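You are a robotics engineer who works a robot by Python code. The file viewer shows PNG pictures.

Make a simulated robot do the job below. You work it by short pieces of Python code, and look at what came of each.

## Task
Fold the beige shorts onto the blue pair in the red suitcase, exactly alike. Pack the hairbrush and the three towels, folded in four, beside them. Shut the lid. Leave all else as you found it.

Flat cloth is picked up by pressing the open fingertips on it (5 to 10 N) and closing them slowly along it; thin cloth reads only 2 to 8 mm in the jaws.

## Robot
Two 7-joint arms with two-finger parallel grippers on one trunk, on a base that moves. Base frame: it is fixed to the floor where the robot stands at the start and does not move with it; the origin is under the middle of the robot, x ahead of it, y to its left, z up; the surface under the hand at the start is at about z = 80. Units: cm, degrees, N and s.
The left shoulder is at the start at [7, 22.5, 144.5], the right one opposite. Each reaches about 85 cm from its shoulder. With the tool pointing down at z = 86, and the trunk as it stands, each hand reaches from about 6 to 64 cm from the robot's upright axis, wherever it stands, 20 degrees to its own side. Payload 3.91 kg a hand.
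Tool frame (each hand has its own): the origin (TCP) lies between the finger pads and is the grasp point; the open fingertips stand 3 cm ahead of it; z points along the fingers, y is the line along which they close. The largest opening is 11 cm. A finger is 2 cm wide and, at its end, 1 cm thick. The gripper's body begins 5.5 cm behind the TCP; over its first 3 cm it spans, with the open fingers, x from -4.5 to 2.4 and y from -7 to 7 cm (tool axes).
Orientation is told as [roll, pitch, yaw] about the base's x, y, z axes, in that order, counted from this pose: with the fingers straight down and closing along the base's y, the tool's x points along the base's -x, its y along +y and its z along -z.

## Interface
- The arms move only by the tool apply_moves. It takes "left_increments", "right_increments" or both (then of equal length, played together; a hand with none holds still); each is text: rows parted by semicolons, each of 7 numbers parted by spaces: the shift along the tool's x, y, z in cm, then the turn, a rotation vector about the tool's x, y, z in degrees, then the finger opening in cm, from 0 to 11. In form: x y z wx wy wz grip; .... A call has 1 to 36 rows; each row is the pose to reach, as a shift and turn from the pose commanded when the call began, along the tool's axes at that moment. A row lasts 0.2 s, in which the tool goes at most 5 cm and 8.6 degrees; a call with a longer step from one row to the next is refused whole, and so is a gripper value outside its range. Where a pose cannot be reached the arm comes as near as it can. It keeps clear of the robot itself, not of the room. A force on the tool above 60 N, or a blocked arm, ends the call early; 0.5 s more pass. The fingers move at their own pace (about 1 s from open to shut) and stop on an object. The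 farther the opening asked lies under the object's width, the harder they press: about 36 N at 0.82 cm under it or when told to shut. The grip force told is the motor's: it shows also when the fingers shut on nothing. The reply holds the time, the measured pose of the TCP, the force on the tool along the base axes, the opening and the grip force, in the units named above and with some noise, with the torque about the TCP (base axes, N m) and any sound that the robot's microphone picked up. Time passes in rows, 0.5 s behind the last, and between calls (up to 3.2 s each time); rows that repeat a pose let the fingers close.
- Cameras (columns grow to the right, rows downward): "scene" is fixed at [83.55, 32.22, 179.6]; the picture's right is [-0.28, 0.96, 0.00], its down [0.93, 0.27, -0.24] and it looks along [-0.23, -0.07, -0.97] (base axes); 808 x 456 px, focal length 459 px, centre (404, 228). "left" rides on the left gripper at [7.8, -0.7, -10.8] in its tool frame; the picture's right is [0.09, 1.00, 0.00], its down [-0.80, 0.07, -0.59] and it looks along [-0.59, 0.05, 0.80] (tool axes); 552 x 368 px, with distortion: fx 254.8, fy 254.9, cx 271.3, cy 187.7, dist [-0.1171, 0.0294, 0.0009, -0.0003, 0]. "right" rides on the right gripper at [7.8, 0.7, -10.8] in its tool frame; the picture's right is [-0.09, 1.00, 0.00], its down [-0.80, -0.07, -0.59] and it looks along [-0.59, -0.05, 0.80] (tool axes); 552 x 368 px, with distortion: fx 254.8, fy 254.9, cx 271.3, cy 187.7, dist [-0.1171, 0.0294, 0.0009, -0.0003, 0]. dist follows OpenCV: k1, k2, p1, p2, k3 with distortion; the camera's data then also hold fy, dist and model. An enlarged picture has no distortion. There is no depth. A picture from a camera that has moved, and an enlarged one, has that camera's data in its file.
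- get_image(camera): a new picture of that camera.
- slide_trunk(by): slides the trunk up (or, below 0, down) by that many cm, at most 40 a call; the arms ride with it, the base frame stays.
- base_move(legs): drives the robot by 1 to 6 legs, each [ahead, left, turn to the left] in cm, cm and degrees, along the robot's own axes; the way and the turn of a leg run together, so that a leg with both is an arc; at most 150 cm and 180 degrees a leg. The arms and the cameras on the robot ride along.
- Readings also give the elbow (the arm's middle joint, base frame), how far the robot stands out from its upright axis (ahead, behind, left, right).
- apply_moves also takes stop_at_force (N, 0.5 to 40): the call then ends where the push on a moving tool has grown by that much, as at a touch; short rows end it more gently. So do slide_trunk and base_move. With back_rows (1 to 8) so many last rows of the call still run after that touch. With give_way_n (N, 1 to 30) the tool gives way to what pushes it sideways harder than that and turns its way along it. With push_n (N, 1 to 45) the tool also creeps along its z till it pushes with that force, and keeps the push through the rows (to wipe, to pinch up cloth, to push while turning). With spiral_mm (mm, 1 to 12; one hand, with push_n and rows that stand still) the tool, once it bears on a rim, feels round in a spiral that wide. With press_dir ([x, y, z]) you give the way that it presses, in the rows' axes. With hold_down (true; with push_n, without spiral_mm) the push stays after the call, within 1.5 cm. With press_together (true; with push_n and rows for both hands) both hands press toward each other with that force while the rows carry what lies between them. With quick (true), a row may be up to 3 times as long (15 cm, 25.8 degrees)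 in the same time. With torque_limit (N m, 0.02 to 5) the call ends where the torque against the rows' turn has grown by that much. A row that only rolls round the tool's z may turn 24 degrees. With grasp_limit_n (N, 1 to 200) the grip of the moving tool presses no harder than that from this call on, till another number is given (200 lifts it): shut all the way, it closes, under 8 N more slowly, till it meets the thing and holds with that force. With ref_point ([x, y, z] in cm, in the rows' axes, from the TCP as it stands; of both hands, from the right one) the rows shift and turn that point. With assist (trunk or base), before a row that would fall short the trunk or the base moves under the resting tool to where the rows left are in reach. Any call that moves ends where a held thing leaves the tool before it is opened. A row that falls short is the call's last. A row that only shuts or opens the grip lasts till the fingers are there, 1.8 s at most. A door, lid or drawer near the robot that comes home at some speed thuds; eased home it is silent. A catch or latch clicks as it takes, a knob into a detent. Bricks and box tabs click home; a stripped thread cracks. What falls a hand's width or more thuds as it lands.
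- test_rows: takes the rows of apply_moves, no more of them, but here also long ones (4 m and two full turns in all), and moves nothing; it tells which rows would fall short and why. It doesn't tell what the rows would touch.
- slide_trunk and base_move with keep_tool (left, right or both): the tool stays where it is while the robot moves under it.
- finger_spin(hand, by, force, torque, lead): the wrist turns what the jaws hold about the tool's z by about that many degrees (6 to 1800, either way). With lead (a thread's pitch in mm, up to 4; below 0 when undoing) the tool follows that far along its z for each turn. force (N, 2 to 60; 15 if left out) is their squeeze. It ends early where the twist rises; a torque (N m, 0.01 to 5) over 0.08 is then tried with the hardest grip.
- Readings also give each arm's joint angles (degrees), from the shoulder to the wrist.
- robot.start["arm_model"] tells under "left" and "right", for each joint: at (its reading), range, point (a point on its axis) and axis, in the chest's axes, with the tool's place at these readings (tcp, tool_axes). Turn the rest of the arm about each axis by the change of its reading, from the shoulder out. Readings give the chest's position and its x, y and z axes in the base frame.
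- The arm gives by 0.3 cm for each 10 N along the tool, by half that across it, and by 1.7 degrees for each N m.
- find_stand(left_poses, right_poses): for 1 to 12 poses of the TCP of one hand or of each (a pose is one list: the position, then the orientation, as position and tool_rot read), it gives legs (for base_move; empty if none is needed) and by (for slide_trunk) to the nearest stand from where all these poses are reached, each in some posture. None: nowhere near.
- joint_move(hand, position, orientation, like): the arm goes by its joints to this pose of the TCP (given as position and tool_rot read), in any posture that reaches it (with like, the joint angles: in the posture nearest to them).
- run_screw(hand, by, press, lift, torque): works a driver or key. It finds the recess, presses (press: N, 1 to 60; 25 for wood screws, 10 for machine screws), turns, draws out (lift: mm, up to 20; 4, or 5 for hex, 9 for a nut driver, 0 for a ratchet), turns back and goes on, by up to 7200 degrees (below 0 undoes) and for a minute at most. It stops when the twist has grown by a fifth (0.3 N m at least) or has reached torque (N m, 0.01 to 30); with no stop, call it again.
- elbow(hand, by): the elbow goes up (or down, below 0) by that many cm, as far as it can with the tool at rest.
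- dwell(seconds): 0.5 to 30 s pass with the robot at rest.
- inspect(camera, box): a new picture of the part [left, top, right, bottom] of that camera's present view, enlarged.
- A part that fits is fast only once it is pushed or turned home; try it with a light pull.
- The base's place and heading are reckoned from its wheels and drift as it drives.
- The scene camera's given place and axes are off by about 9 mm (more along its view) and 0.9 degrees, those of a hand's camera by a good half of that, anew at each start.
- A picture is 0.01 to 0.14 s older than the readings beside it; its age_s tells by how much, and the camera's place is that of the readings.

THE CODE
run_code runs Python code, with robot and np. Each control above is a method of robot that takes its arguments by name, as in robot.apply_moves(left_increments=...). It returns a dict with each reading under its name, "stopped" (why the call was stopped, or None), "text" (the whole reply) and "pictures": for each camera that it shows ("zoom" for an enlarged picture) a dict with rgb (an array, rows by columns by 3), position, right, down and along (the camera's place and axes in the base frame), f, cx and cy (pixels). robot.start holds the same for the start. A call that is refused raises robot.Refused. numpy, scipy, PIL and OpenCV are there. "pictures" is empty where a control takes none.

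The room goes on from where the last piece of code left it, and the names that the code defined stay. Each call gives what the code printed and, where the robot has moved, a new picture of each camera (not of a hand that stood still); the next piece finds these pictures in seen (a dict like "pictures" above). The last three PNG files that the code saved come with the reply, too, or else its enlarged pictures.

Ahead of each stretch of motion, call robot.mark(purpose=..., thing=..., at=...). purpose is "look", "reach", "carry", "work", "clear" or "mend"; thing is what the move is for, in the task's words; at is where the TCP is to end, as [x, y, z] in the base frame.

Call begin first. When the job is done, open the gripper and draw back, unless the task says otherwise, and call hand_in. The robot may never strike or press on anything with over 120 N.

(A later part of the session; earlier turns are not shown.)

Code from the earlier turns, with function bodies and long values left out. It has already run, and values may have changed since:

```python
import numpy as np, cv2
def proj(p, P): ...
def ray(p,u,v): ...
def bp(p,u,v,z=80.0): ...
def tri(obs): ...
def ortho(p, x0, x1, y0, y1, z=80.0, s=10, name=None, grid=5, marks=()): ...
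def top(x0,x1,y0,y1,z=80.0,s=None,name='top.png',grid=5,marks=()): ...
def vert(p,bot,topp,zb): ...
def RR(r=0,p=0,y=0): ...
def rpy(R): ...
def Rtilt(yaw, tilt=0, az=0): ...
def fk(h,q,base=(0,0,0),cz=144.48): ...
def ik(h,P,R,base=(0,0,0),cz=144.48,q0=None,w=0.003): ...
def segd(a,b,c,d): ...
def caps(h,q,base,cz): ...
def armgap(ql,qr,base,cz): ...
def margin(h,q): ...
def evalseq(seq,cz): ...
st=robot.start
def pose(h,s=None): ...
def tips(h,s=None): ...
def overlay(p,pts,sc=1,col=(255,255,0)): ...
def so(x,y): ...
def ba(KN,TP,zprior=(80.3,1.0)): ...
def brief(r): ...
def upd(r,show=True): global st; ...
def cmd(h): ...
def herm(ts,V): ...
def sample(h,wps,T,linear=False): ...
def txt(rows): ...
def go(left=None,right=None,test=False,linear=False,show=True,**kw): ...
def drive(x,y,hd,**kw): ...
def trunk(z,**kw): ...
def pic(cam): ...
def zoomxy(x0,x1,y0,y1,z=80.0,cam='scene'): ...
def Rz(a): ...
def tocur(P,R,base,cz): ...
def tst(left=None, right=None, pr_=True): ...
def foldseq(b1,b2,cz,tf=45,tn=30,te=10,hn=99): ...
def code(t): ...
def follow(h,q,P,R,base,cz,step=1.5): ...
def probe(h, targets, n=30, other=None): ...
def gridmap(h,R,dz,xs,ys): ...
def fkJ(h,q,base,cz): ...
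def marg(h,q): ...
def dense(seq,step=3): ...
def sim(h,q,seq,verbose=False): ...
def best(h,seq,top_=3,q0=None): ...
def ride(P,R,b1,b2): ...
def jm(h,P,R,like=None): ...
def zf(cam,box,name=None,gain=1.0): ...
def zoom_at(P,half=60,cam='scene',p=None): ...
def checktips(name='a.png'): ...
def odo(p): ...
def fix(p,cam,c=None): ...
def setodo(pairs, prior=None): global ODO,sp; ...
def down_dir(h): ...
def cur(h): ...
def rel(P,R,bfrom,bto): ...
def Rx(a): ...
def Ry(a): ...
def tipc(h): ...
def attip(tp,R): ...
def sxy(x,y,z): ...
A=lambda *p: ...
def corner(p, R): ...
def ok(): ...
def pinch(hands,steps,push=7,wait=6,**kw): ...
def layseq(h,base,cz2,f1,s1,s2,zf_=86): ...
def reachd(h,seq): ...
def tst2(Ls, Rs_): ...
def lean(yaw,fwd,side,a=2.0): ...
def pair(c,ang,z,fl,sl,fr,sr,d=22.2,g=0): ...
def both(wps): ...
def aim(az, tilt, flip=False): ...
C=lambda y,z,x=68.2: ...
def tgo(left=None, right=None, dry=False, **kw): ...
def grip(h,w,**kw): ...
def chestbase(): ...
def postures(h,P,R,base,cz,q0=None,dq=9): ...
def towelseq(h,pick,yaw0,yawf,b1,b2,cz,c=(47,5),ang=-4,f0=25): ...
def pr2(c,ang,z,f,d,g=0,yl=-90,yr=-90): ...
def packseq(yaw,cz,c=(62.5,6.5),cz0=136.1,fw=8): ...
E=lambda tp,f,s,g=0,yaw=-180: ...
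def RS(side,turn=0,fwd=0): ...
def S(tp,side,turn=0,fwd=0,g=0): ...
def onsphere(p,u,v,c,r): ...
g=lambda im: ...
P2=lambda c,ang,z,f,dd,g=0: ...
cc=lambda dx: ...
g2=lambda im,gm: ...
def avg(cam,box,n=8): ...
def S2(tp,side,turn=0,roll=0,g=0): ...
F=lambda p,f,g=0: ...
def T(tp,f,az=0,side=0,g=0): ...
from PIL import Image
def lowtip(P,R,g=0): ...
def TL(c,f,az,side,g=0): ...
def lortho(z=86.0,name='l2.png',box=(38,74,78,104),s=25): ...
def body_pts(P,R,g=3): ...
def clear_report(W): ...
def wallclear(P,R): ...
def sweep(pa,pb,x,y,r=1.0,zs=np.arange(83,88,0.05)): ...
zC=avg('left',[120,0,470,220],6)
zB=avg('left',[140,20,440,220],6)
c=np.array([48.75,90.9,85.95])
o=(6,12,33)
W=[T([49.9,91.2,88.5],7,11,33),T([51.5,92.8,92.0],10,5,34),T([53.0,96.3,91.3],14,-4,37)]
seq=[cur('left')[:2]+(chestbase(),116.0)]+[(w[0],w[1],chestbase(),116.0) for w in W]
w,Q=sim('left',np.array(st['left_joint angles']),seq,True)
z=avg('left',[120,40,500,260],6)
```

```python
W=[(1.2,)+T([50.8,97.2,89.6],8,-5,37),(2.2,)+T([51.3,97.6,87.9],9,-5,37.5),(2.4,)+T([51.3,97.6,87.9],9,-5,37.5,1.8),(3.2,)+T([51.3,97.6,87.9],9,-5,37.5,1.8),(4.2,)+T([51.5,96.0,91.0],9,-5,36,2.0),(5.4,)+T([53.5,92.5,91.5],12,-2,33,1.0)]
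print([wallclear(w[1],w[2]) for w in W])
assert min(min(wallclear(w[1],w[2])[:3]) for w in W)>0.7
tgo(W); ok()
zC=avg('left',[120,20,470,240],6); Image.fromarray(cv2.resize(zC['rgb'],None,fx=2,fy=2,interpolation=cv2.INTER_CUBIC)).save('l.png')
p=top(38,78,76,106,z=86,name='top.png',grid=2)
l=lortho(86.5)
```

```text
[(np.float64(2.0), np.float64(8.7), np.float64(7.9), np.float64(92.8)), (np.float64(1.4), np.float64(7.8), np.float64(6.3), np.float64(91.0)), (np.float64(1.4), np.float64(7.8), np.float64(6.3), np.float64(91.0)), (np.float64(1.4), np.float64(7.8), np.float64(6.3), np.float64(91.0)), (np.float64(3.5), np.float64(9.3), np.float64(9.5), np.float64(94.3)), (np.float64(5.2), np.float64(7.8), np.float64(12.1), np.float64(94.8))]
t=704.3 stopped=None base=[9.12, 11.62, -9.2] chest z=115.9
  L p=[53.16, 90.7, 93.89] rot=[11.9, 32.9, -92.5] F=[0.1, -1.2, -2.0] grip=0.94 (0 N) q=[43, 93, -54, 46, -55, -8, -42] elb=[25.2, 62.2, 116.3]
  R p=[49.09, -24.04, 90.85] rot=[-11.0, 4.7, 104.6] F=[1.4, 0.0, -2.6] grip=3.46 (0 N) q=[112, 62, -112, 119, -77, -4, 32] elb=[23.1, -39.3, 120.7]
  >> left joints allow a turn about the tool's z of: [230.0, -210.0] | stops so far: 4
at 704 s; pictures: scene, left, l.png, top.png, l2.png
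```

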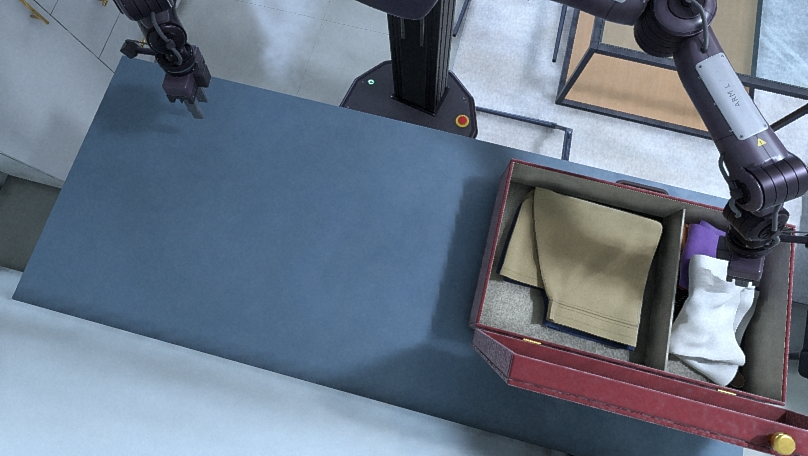

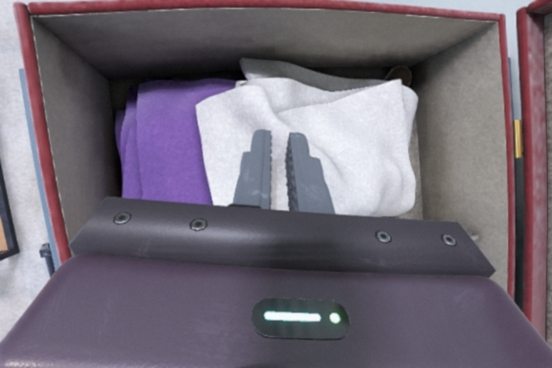

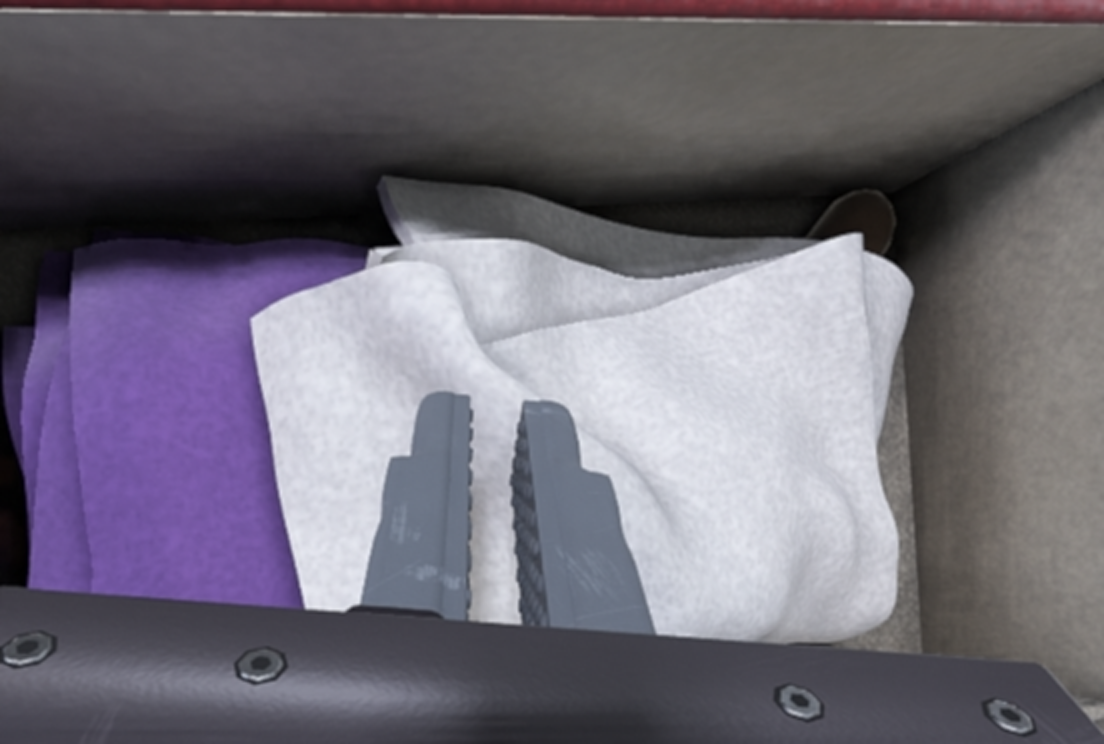

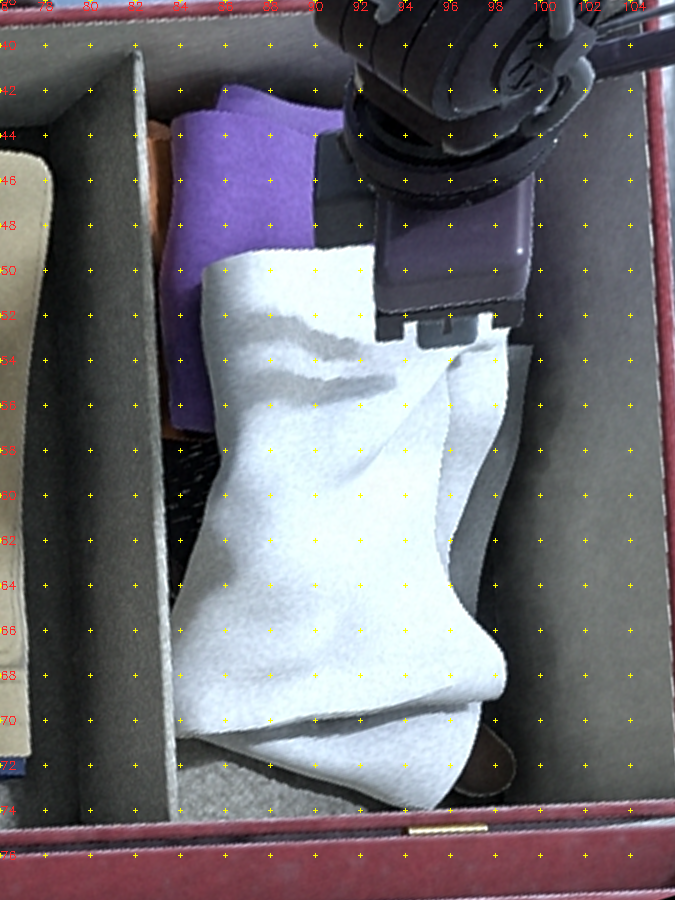

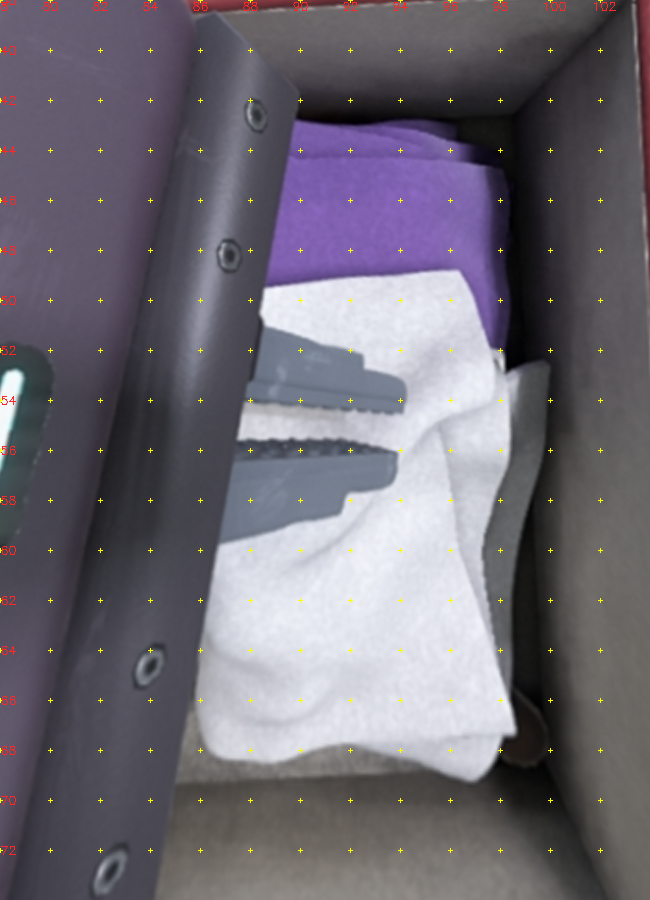

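```python
def both(hu,hv,sx,sy,zc=None):
    u,v=proj(p,np.array([sx,sy,86.0])); X,e=tri([(zc or zC,hu/2,hv/2),(p,u,v)]); return X.round(1),np.round(e,2)
print('upper far corner',both(862,235,68.9,98.2))
print('lower far corner',both(912,288,74.0,95.0))
print('layer3 corner',both(384,177,53.3,99.6))
print('far -y corner',both(888,610,70.7,83.8))
zs=avg('scene',[660,240,775,395],8)
for x,y in ((56,97.5),(60,95),(63,94),(65,92),(62,90),(66,89),(50.5,94)):
    print((x,y),sweep(zC,zs,x,y,1.2,np.arange(81,89,0.1)))
Image.fromarray(cv2.resize(g2(zs['rgb'],2.0),None,fx=1.6,fy=1.6,interpolation=cv2.INTER_CUBIC)).save('z.png')
```

```text
upper far corner (array([68.8, 99. , 84.9]), array([0.06, 0.06]))
lower far corner (array([73.6, 98. , 81.8]), array([0.19, 0.19]))
layer3 corner (array([ 52.9, 100.7,  84.5]), array([0.07, 0.07]))
far -y corner (array([70.6, 85.6, 83.4]), array([0.39, 0.39]))
(56, 97.5) (np.float64(86.3), 0.9)
(60, 95) (np.float64(81.4), 0.26)
(63, 94) (np.float64(87.2), 0.22)
(65, 92) (np.float64(82.3), 0.21)
(62, 90) (np.float64(87.2), 0.33)
(66, 89) (np.float64(82.1), 0.25)
(50.5, 94) (np.float64(83.1), 0.15)
at 704 s; pictures: z.png
```

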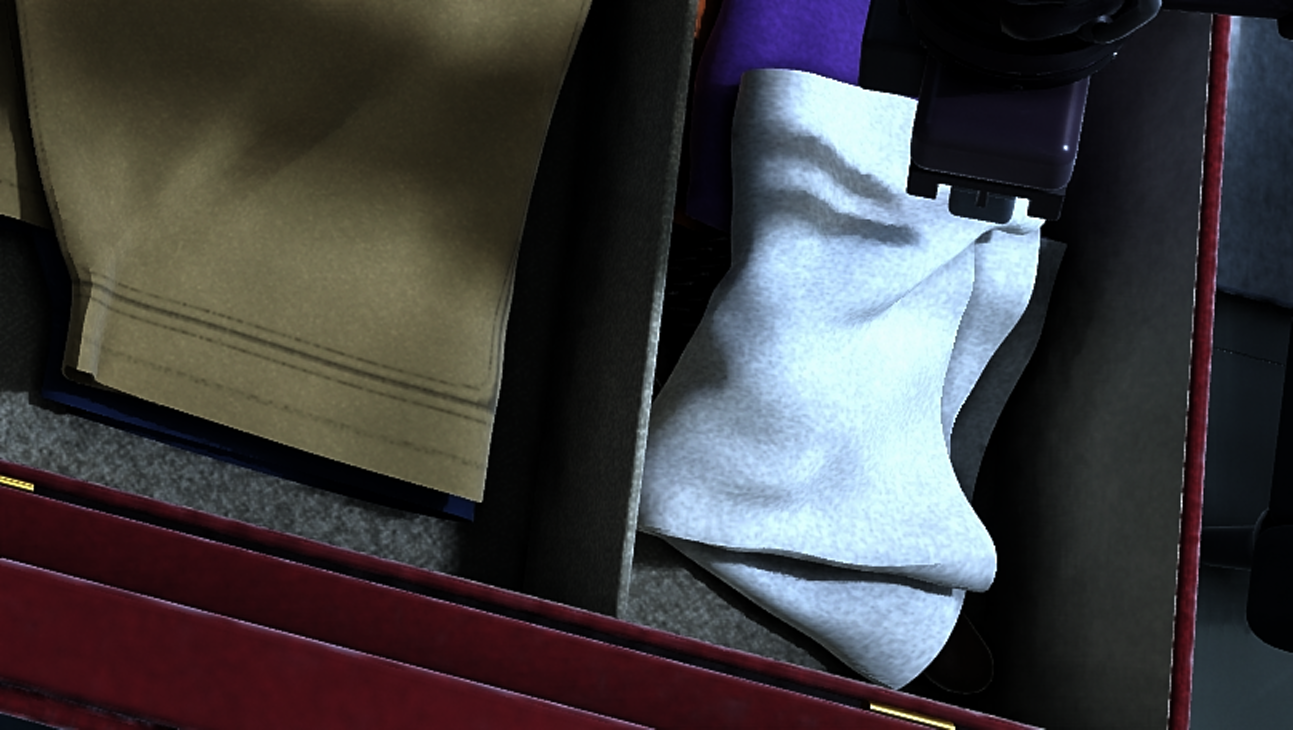

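```python
c=np.array([50.15,94.9,85.85]); o=(7,2,36)
W=[(1.2,)+T(c+[0.2,-0.3,3.2],8,1,35,3.5),(2.4,)+T(c,*o,3.5),(2.6,)+T(c,*o,3.5),(3.4,)+T(c+[0.2,0,0],*o,2.0),(4.4,)+T(c+[0.5,0.05,0.35],*o,0.0),(5.0,)+T(c+[0.5,0.05,0.35],*o,0.0)]
seq=[cur('left')[:2]+(chestbase(),116.0)]+[(w[1],w[2],chestbase(),116.0) for w in W]
w,Q=sim('left',np.array(st['left_joint angles']),seq,True); print(w,[wallclear(*x[1:3]) for x in W])
P,R,_=T(c,*o); print('tips',np.round([P+R@[x,sg*1.75,3] for sg in(-1,1) for x in(-1,1)],2), lowtip(P,R,3.5))
assert w[0]>8 and min(min(wallclear(w[1],w[2])[:3]) for w in W)>0.7
robot.mark(purpose='reach',thing='grey towel',at=[round(float(v),1) for v in P])
tgo(W); ok()
z=avg('left',[140,40,400,240],6); Image.fromarray(cv2.resize(z['rgb'],None,fx=2,fy=2,interpolation=cv2.INTER_CUBIC)).save('l.png')
```

```text
[52.8 90.9 94. ] [ 46.  92. -50.  44. -57. -12. -46.] 27 j5 elb [ 25.  59. 117.]
     [50.  92.9 91.5] [ 43.  91. -53.  40. -55. -14. -44.] 29 j5 elb [ 25.  59. 116.]
     [49.8 93.1 88.3] [ 41.  87. -55.  37. -52. -14. -42.] 27 j4 elb [ 26.  58. 115.]
     [49.8 93.1 88.3] [ 41.  87. -55.  37. -52. -14. -42.] 27 j4 elb [ 26.  58. 115.]
     [50.  93.1 88.3] [ 42.  87. -55.  36. -52. -14. -43.] 26 j4 elb [ 26.  58. 114.]
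     [50.3 93.2 88.6] [ 43.  86. -54.  35. -53. -16. -45.] 25 j4 elb [ 27.  58. 114.]
     [50.3 93.2 88.6] [ 43.  86. -54.  35. -53. -16. -45.] 25 j4 elb [ 27.  58. 114.]
(25.1, 'j4', '8/9') [(np.float64(2.0), np.float64(6.7), np.float64(10.1), np.float64(92.6)), (np.float64(1.3), np.float64(4.8), np.float64(8.9), np.float64(89.3)), (np.float64(1.3), np.float64(4.8), np.float64(8.9), np.float64(89.3)), (np.float64(1.5), np.float64(4.8), np.float64(8.9), np.float64(89.3)), (np.float64(1.9), np.float64(5.0), np.float64(8.9), np.float64(89.7)), (np.float64(1.9), np.float64(5.0), np.float64(8.9), np.float64(89.7))]
tips [[48.44 94.16 85.09]
 [48.38 95.77 86.27]
 [51.92 94.03 85.43]
 [51.86 95.64 86.61]] [47.44352023 94.19308835 84.99108023]
t=711.0 stopped=None base=[9.12, 11.62, -9.2] chest z=115.9
  L p=[50.51, 92.94, 88.5] rot=[7.1, 36.0, -88.2] F=[1.6, -2.6, -2.0] grip=0.36 (36 N) q=[40, 86, -58, 38, -51, -12, -39] elb=[27.2, 61.7, 113.6]
  R p=[49.1, -24.05, 90.85] rot=[-11.0, 4.7, 104.6] F=[1.4, 0.0, -2.5] grip=3.46 (0 N) q=[112, 62, -112, 119, -77, -4, 32] elb=[23.1, -39.3, 120.7]
  >> left joints allow a turn about the tool's z of: [140.0, -200.0] | stops so far: 4
at 711 s; pictures: scene, left, l.png
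```

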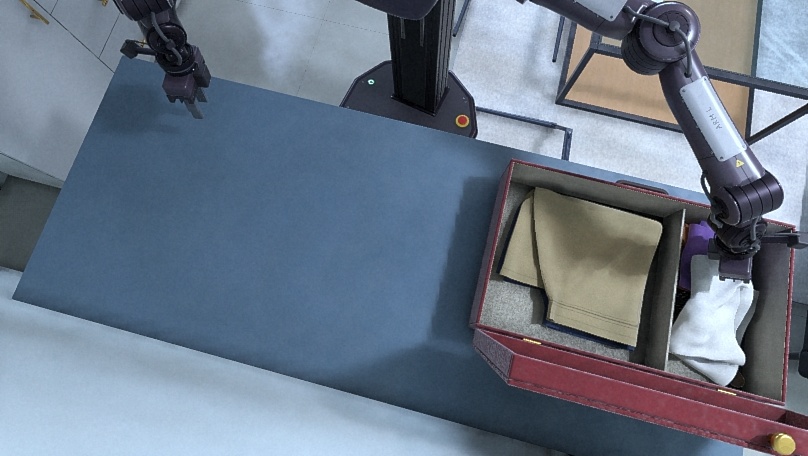

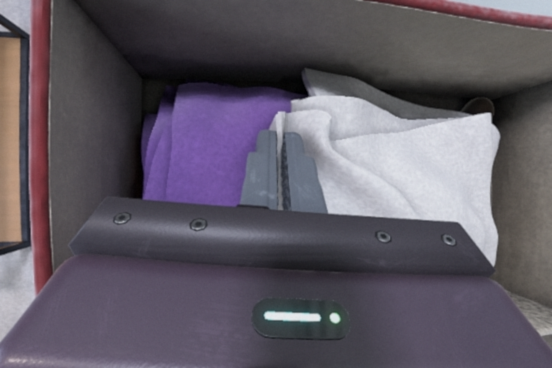

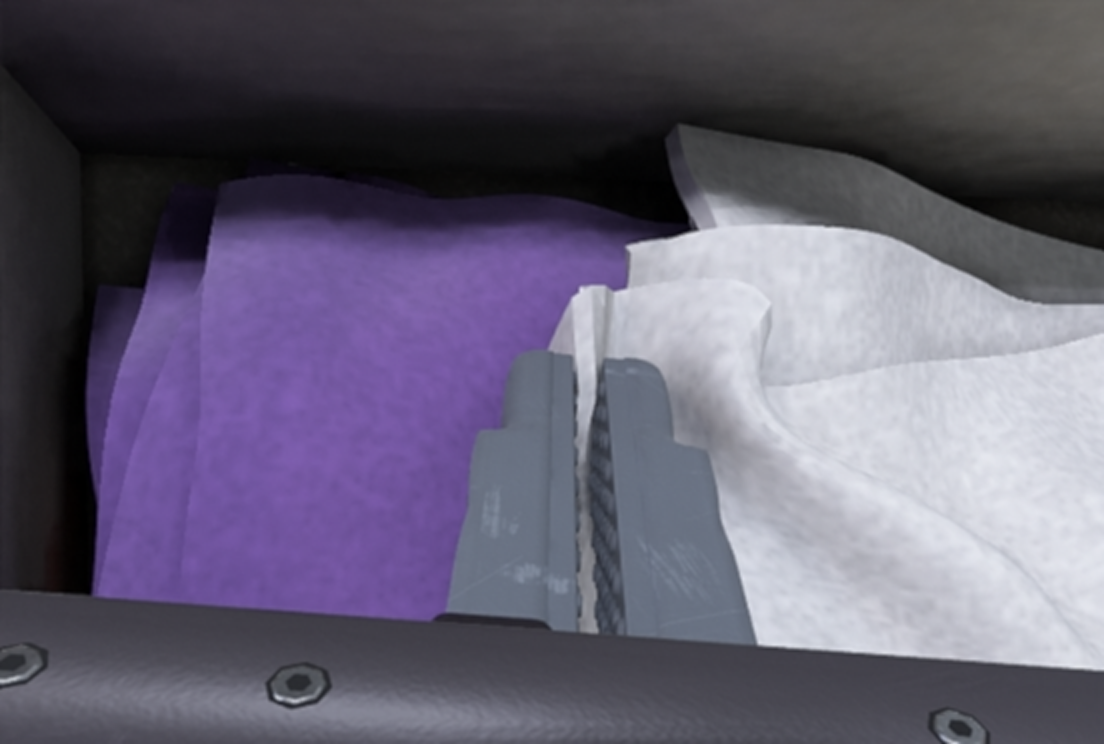

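```python
W=[(0.7,)+T([50.6,95.2,87.6],7,2,36),(2.2,)+T([51.4,98.0,87.9],9,-5,38.5)]
seq=[cur('left')[:2]+(chestbase(),116.0)]+[(w[1],w[2],chestbase(),116.0) for w in W]
w,Q=sim('left',np.array(st['left_joint angles']),seq,True); print(w,[wallclear(*x[1:3]) for x in W])
assert w[0]>8 and min(min(wallclear(w[1],w[2])[:3]) for w in W)>0.7
robot.mark(purpose='work',thing='grey towel',at=[round(float(v),1) for v in W[-1][1]])
tgo(W); ok()
z=avg('left',[140,40,480,260],6); Image.fromarray(cv2.resize(z['rgb'],None,fx=2,fy=2,interpolation=cv2.INTER_CUBIC)).save('l.png')
p=top(38,78,76,106,z=86,name='top.png',grid=2)
```

```text
[50.3 93.2 88.6] [ 45.  86. -55.  35. -52. -15. -45.] 25 j4 elb [ 27.  58. 114.]
     [50.3 93.4 90. ] [ 47.  87. -54.  34. -54. -17. -47.] 24 j4 elb [ 27.  58. 115.]
     [50.8 96.2 90.2] [ 47.  84. -55.  26. -47.  -9. -60.] 16 j4 elb [ 27.  58. 114.]
(16.4, 'j4', '3/4') [(np.float64(2.0), np.float64(6.0), np.float64(9.2), np.float64(91.1)), (np.float64(1.4), np.float64(7.9), np.float64(6.1), np.float64(90.8))]
t=714.2 stopped=None base=[9.12, 11.62, -9.2] chest z=115.9
  L p=[50.97, 95.99, 90.1] rot=[9.4, 38.6, -95.0] F=[0.8, -2.5, -2.0] grip=0.36 (36 N) q=[40, 86, -56, 31, -44, -5, -51] elb=[27.5, 61.6, 113.3]
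  R p=[49.11, -24.04, 90.85] rot=[-11.0, 4.7, 104.6] F=[1.4, 0.0, -2.6] grip=3.46 (0 N) q=[112, 62, -112, 119, -77, -4, 32] elb=[23.1, -39.3, 120.7]
  >> left joints allow a turn about the tool's z of: [220.0, -210.0] | stops so far: 4
at 714 s; pictures: scene, left, l.png, top.png
```

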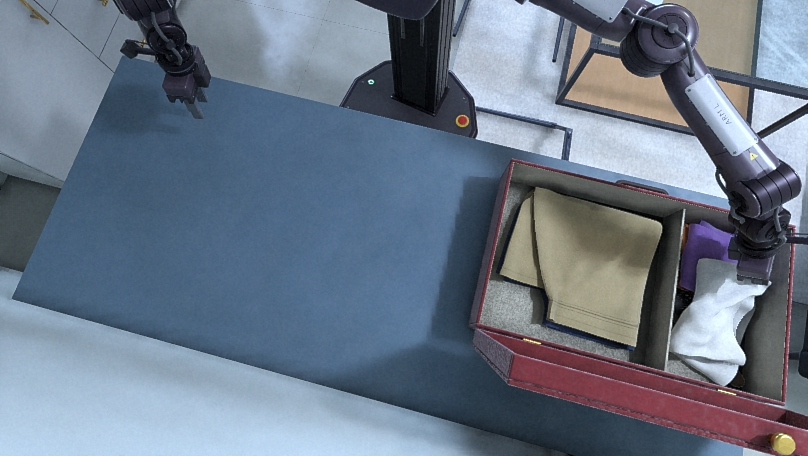

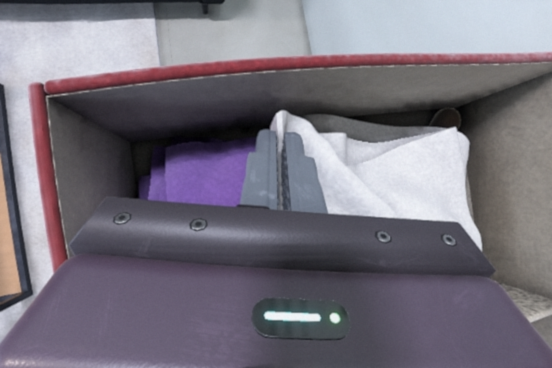

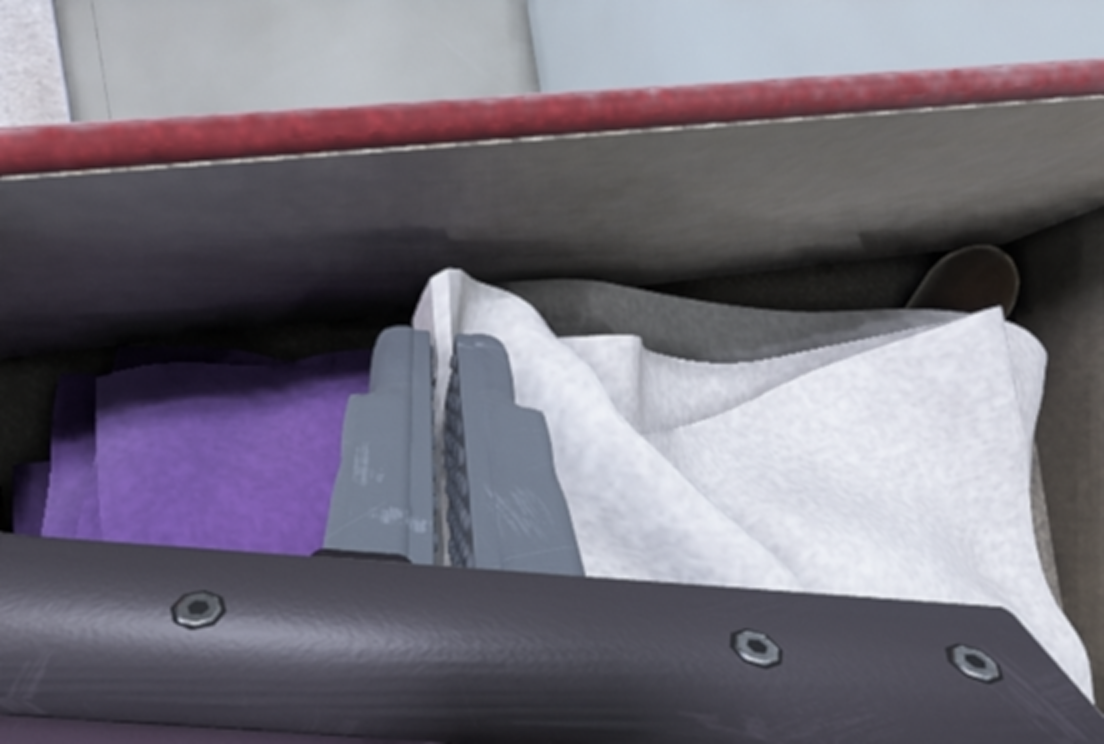

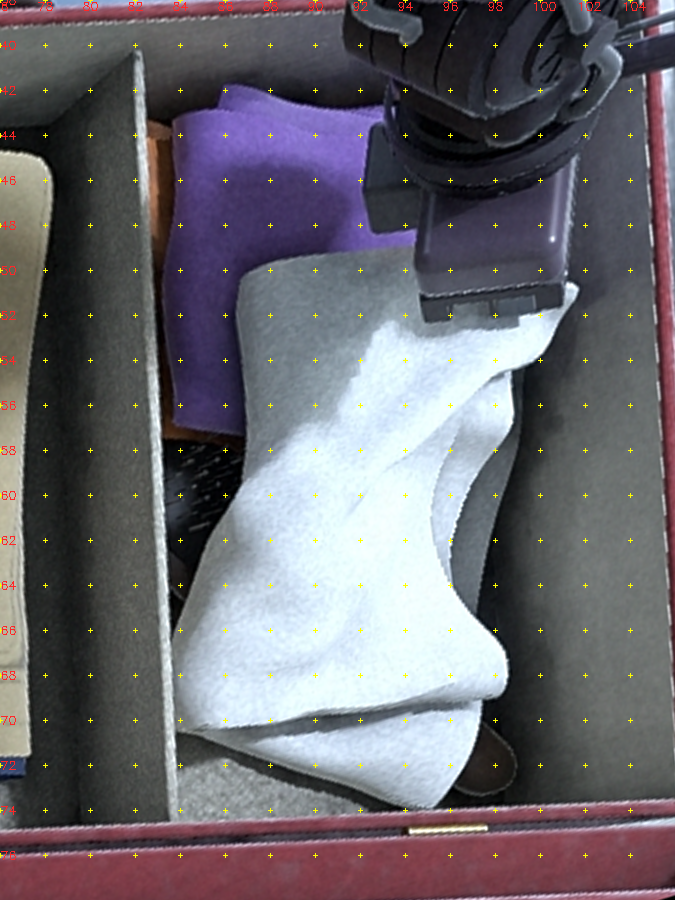

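```python
robot.mark(purpose='clear',thing='grey towel',at=[50.5,93,96])
W=[(0.2,)+T([51.4,98.0,87.9],9,-5,38.5,5.5),(1.2,)+T([51.6,98.0,87.9],9,-5,38.5,5.5),(2.4,)+T([51.4,97.7,91.8],10,-5,38.5,5.5),(3.6,)+T([52,92.8,93.5],12,-2,33,5.5)]
seq=[cur('left')[:2]+(chestbase(),116.0)]+[(w[1],w[2],chestbase(),116.0) for w in W]
w,Q=sim('left',np.array(st['left_joint angles']),seq); print(w,[wallclear(*x[1:3]) for x in W])
tgo(W); ok()
zC=avg('left',[120,20,470,240],6); Image.fromarray(cv2.resize(zC['rgb'],None,fx=2,fy=2,interpolation=cv2.INTER_CUBIC)).save('l.png')
p=top(38,78,76,106,z=86,name='top.png',grid=2)
l=lortho(86.5)
```

```text
(15.5, 'j4', '2/7') [(np.float64(1.4), np.float64(7.9), np.float64(6.1), np.float64(90.8)), (np.float64(1.6), np.float64(7.9), np.float64(6.1), np.float64(90.8)), (np.float64(3.7), np.float64(10.5), np.float64(9.1), np.float64(94.6)), (np.float64(6.0), np.float64(9.7), np.float64(13.2), np.float64(96.8))]
t=719.5 stopped=None base=[9.12, 11.62, -9.2] chest z=115.9
  L p=[51.59, 91.0, 95.97] rot=[11.8, 33.0, -92.4] F=[1.6, -1.1, -2.8] grip=5.51 (0 N) q=[42, 97, -53, 50, -56, -6, -40] elb=[23.8, 62.4, 117.8]
  R p=[49.09, -24.05, 90.85] rot=[-11.0, 4.7, 104.6] F=[1.2, -0.2, -2.8] grip=3.46 (0 N) q=[112, 62, -112, 119, -77, -4, 32] elb=[23.1, -39.3, 120.7]
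  >> left joints allow a turn about the tool's z of: [240.0, -210.0] | stops so far: 4
at 720 s; pictures: scene, left, l.png, top.png, l2.png
```

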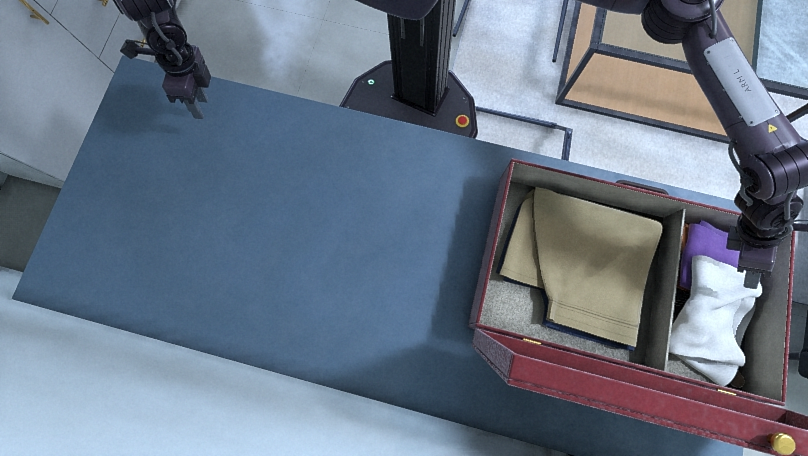

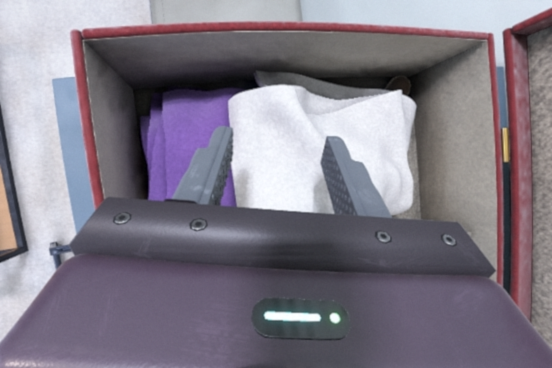

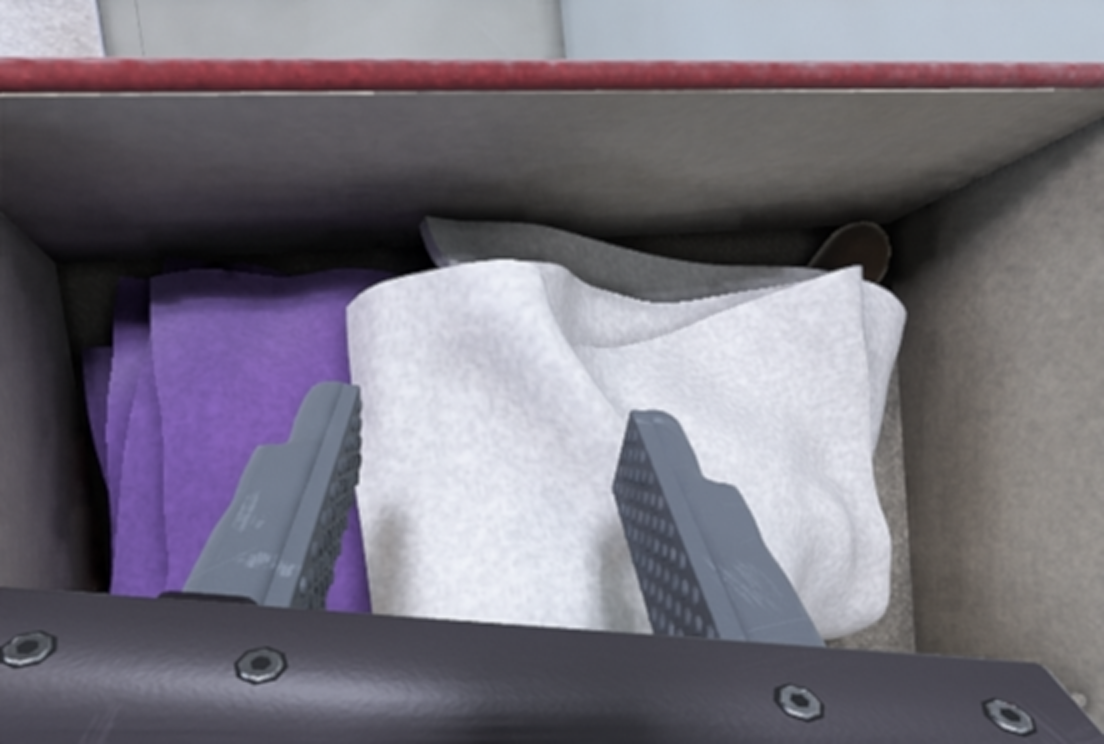

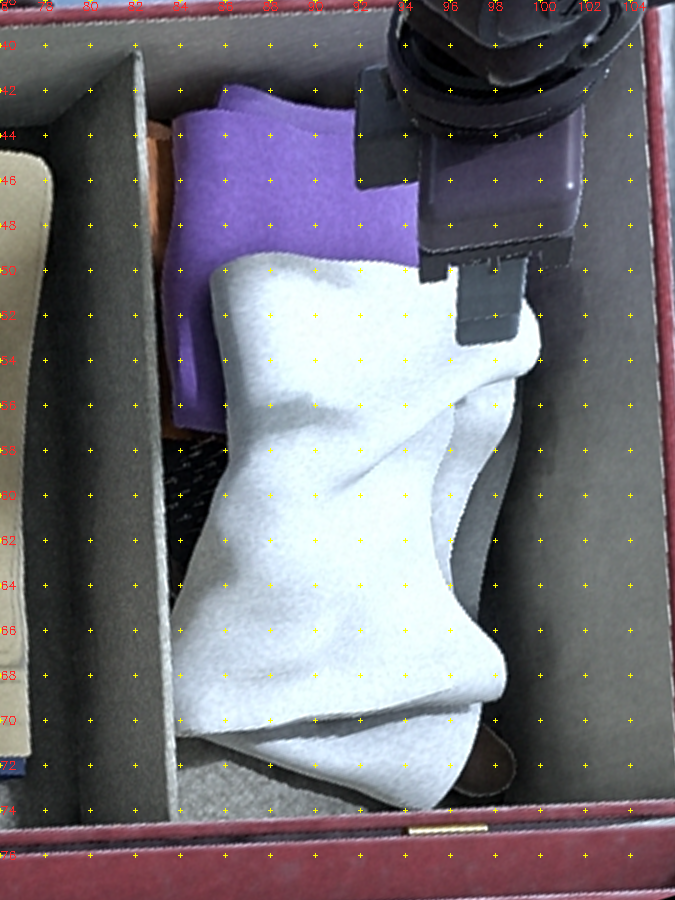

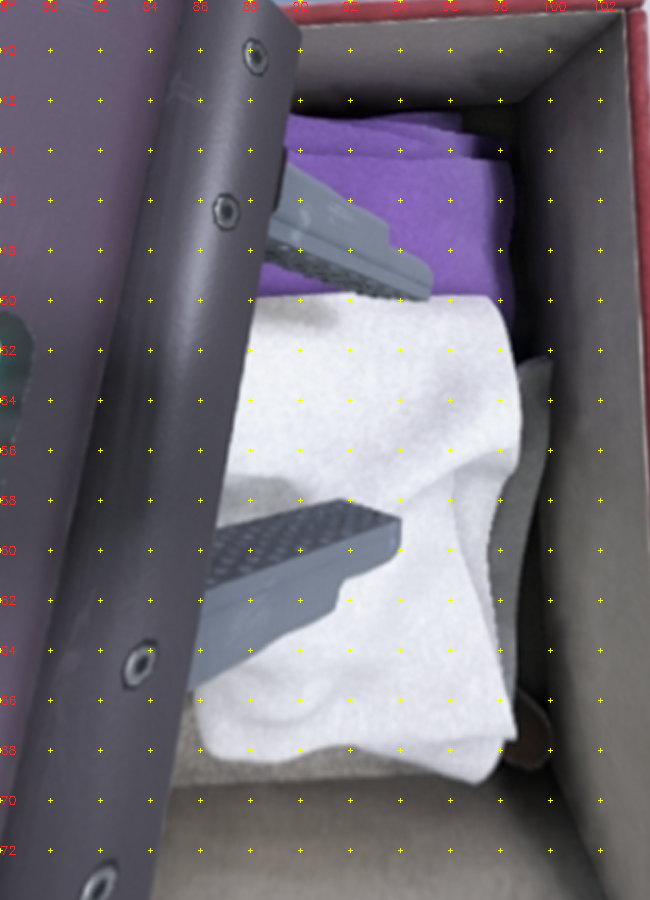

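```python
o=(12,-3,36); R=T([0,0,0],*o)[1]; yh=R[:,1]*np.sign(R[0,1])
F=np.array([55.4,93.2,86.75])
def at(w,g=None,d=(0,0,0)): return T(F-yh*w/2+d,*o,w if g is None else g)
for w in (7,5,3,1.4):
    P,R,_=at(w); print(w,np.round([P+R@[x,sg*w/2,3] for sg in(-1,1) for x in(-1,1)],2).tolist(), lowtip(P,R,w).round(2))
W=[(1.2,)+at(7,None,(0,0,3)),(2.4,)+at(7),(2.6,)+at(7),(5.2,)+at(1.6),(5.8,)+at(1.4,0),(6.4,)+at(1.4,0)]
seq=[cur('left')[:2]+(chestbase(),116.0)]+[(w[1],w[2],chestbase(),116.0) for w in W]
w,Q=sim('left',np.array(st['left_joint angles']),seq,True); print(w,[wallclear(*x[1:3]) for x in W])
tgo(W,dry=True,linear=True)
```

```text
7 [[48.56, 93.6, 84.98], [48.65, 95.22, 86.16], [55.36, 92.39, 86.16], [55.44, 94.01, 87.34]] [47.59 93.78 84.82]
5 [[50.51, 93.26, 85.32], [50.59, 94.87, 86.5], [55.36, 92.39, 86.16], [55.44, 94.01, 87.34]] [49.54 93.43 85.15]
3 [[52.45, 92.91, 85.66], [52.53, 94.53, 86.83], [55.36, 92.39, 86.16], [55.44, 94.01, 87.34]] [51.48 93.09 85.49]
1.4 [[54.0, 92.63, 85.93], [54.08, 94.25, 87.1], [55.36, 92.39, 86.16], [55.44, 94.01, 87.34]] [53.03 92.81 85.76]
     [51.3 91.2 96. ] [ 43.  96. -49.  47. -58.  -9. -44.] 26 j5 elb [ 23.  59. 118.]
     [51.3 92.1 91.5] [ 39.  96. -59.  49. -47.  -6. -39.] 37 j5 elb [ 23.  59. 118.]
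     [51.3 92.1 88.5] [ 38.  94. -62.  48. -43.  -4. -36.] 38 j4 elb [ 24.  59. 117.]
     [51.3 92.1 88.5] [ 38.  94. -62.  48. -43.  -4. -36.] 38 j4 elb [ 24.  59. 117.]
     [53.9 91.6 89. ] [ 41.  88. -55.  41. -47. -10. -44.] 31 j4 elb [ 26.  58. 115.]
     [54.  91.6 89. ] [ 42.  88. -55.  41. -47. -10. -45.] 31 j4 elb [ 26.  58. 115.]
     [54.  91.6 89. ] [ 42.  88. -55.  41. -47. -10. -45.] 31 j4 elb [ 26.  58. 115.]
(25.8, 'j5', '0/9') [(np.float64(2.3), np.float64(6.4), np.float64(9.8), np.float64(92.1)), (np.float64(1.4), np.float64(4.2), np.float64(8.7), np.float64(89.1)), (np.float64(1.4), np.float64(4.2), np.float64(8.7), np.float64(89.1)), (np.float64(4.0), np.float64(4.2), np.float64(9.3), np.float64(89.5)), (np.float64(4.1), np.float64(4.2), np.float64(9.3), np.float64(89.5)), (np.float64(4.1), np.float64(4.2), np.float64(9.3), np.float64(89.5))]
6.4 s every row is in reach
at 720 s; pictures: scene
```

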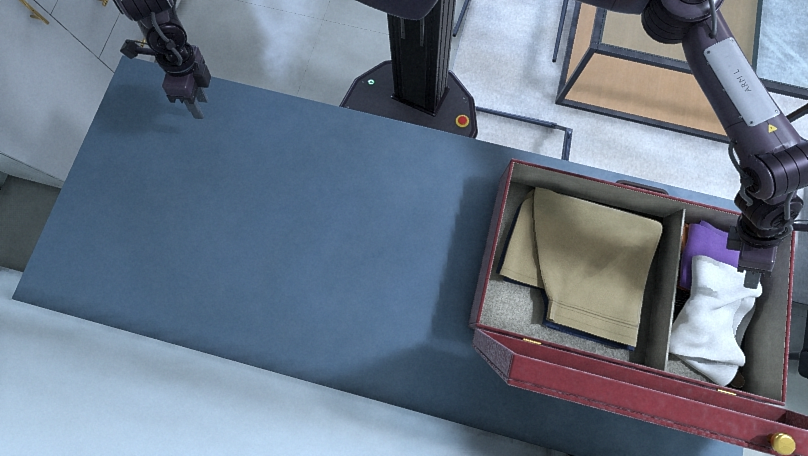

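```python
robot.mark(purpose='reach',thing='grey towel',at=[54,91.6,88.6])
tgo([(1.0,)+at(7,None,(0,0,3)),(2.2,)+at(7)]); ok()
W=[(2.2,)+at(3,None,(0,0,-0.6)),(3.0,)+at(1.6,None,(0,0,-0.55)),(3.6,)+at(1.4,0,(0,0,-0.4)),(4.2,)+at(1.4,0,(0,0,-0.4))]
tgo(W,linear=True); ok()
z=avg('left',[140,40,440,240],6); Image.fromarray(cv2.resize(z['rgb'],None,fx=2,fy=2,interpolation=cv2.INTER_CUBIC)).save('l.png')
p=top(38,78,76,106,z=86,name='top.png',grid=2)
```

```text
t=722.3 stopped=None base=[9.12, 11.62, -9.2] chest z=115.9
  L p=[51.58, 91.83, 88.49] rot=[11.7, 35.6, -93.6] F=[0.7, 0.0, -1.6] grip=6.98 (0 N) q=[38, 93, -66, 49, -41, -3, -34] elb=[24.99, 62.3, 115.9]
  R p=[49.09, -24.05, 90.85] rot=[-11.0, 4.7, 104.6] F=[1.6, -0.8, -2.5] grip=3.46 (0 N) q=[112, 62, -112, 119, -77, -4, 32] elb=[23.1, -39.3, 120.7]
  >> left joints allow a turn about the tool's z of: [220.0, -210.0] | stops so far: 4
t=727.6 stopped=None base=[9.12, 11.62, -9.2] chest z=115.9
  L p=[54.22, 91.36, 88.58] rot=[12.3, 35.9, -93.0] F=[-0.4, -0.6, -1.1] grip=1.15 (22 N) q=[41, 88, -60, 44, -45, -7, -39] elb=[26.7, 61.9, 114.1]
  R p=[49.09, -24.05, 90.85] rot=[-11.0, 4.7, 104.6] F=[1.4, -0.9, -2.7] grip=3.46 (0 N) q=[112, 62, -112, 119, -77, -4, 32] elb=[23.1, -39.3, 120.7]
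  >> left joints allow a turn about the tool's z of: [140.0, -200.0] | stops so far: 4
at 728 s; pictures: scene, left, l.png, top.png
```

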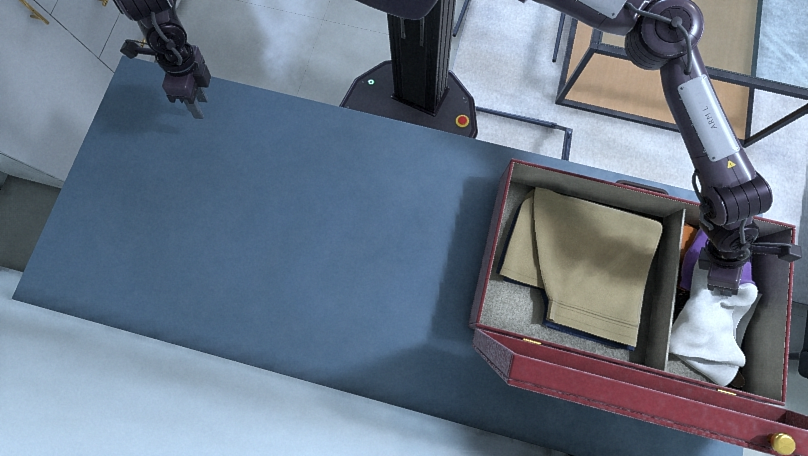

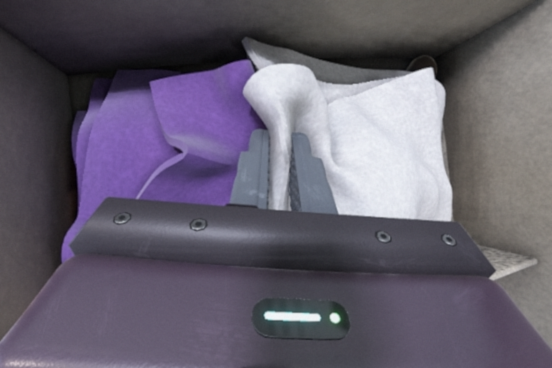

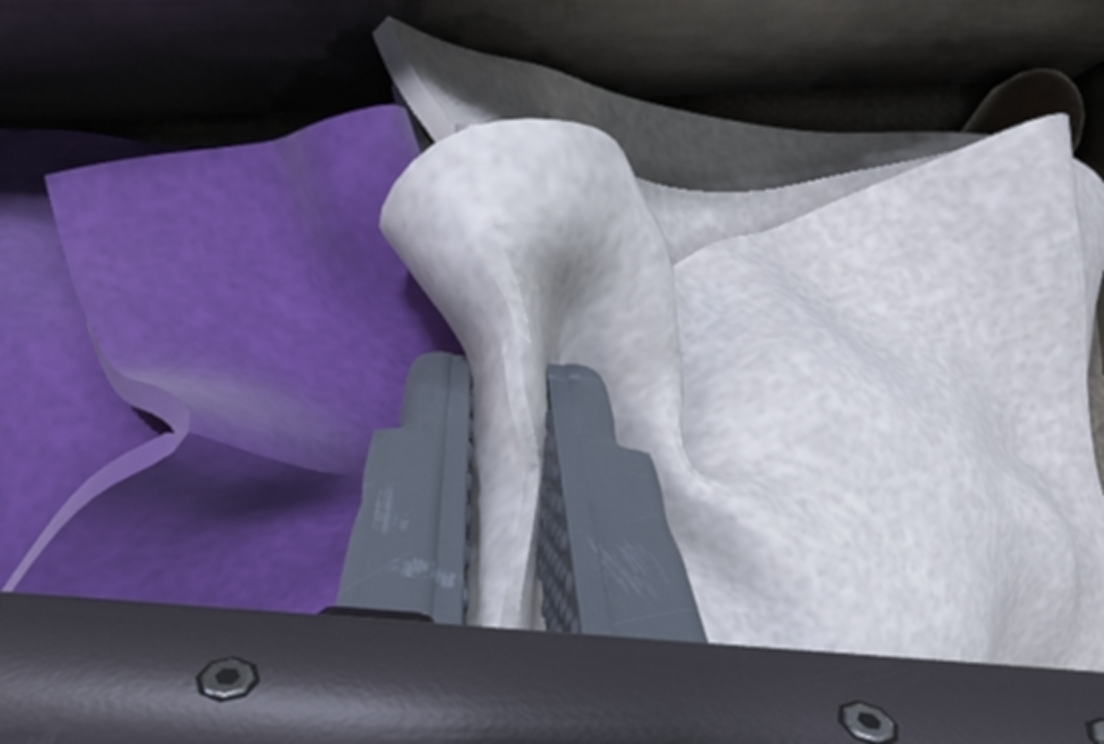

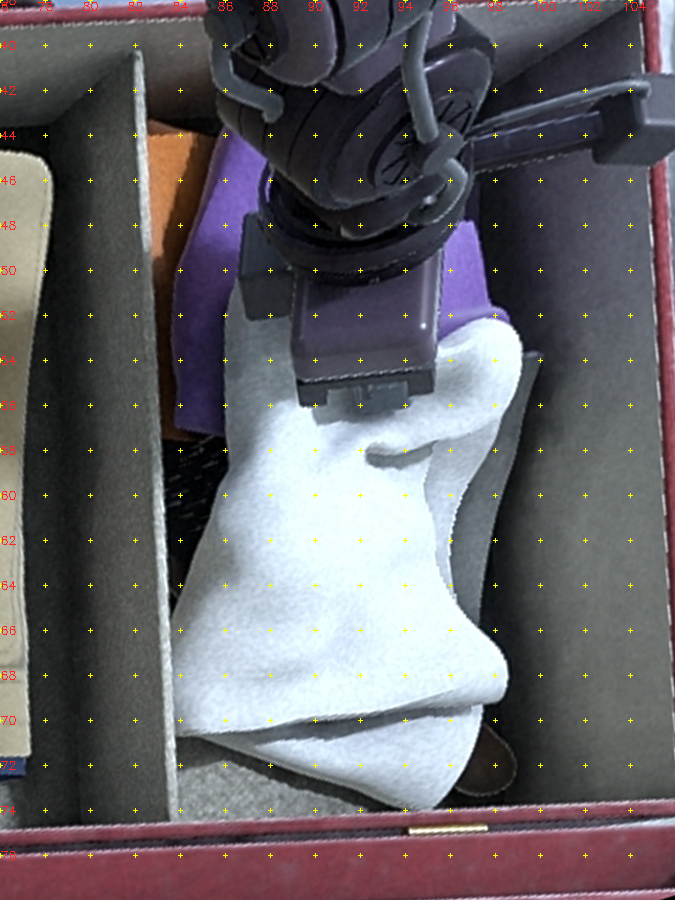

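```python
l0=lortho(85.8,'l0.png')
robot.mark(purpose='mend',thing='purple towel',at=[54,91.6,90.6])
tgo([(1.2,)+at(1.4,0,(0,0,1.8))]); ok()
z=avg('left',[140,40,440,240],6); Image.fromarray(cv2.resize(z['rgb'],None,fx=2,fy=2,interpolation=cv2.INTER_CUBIC)).save('l.png')
l=lortho(85.8)
```

```text
t=729.1 stopped=None base=[9.12, 11.62, -9.2] chest z=115.9
  L p=[54.27, 91.37, 90.73] rot=[11.9, 35.7, -93.5] F=[1.1, -1.5, -3.0] grip=1.15 (22 N) q=[42, 89, -57, 44, -48, -8, -42] elb=[26.3, 62.0, 114.8]
  R p=[49.11, -24.04, 90.85] rot=[-11.0, 4.7, 104.6] F=[1.4, -0.9, -2.6] grip=3.46 (0 N) q=[112, 62, -112, 119, -77, -4, 32] elb=[23.1, -39.3, 120.7]
  >> left joints allow a turn about the tool's z of: [140.0, -210.0] | stops so far: 4
at 729 s; pictures: scene, left, l0.png, l.png, l2.png
```

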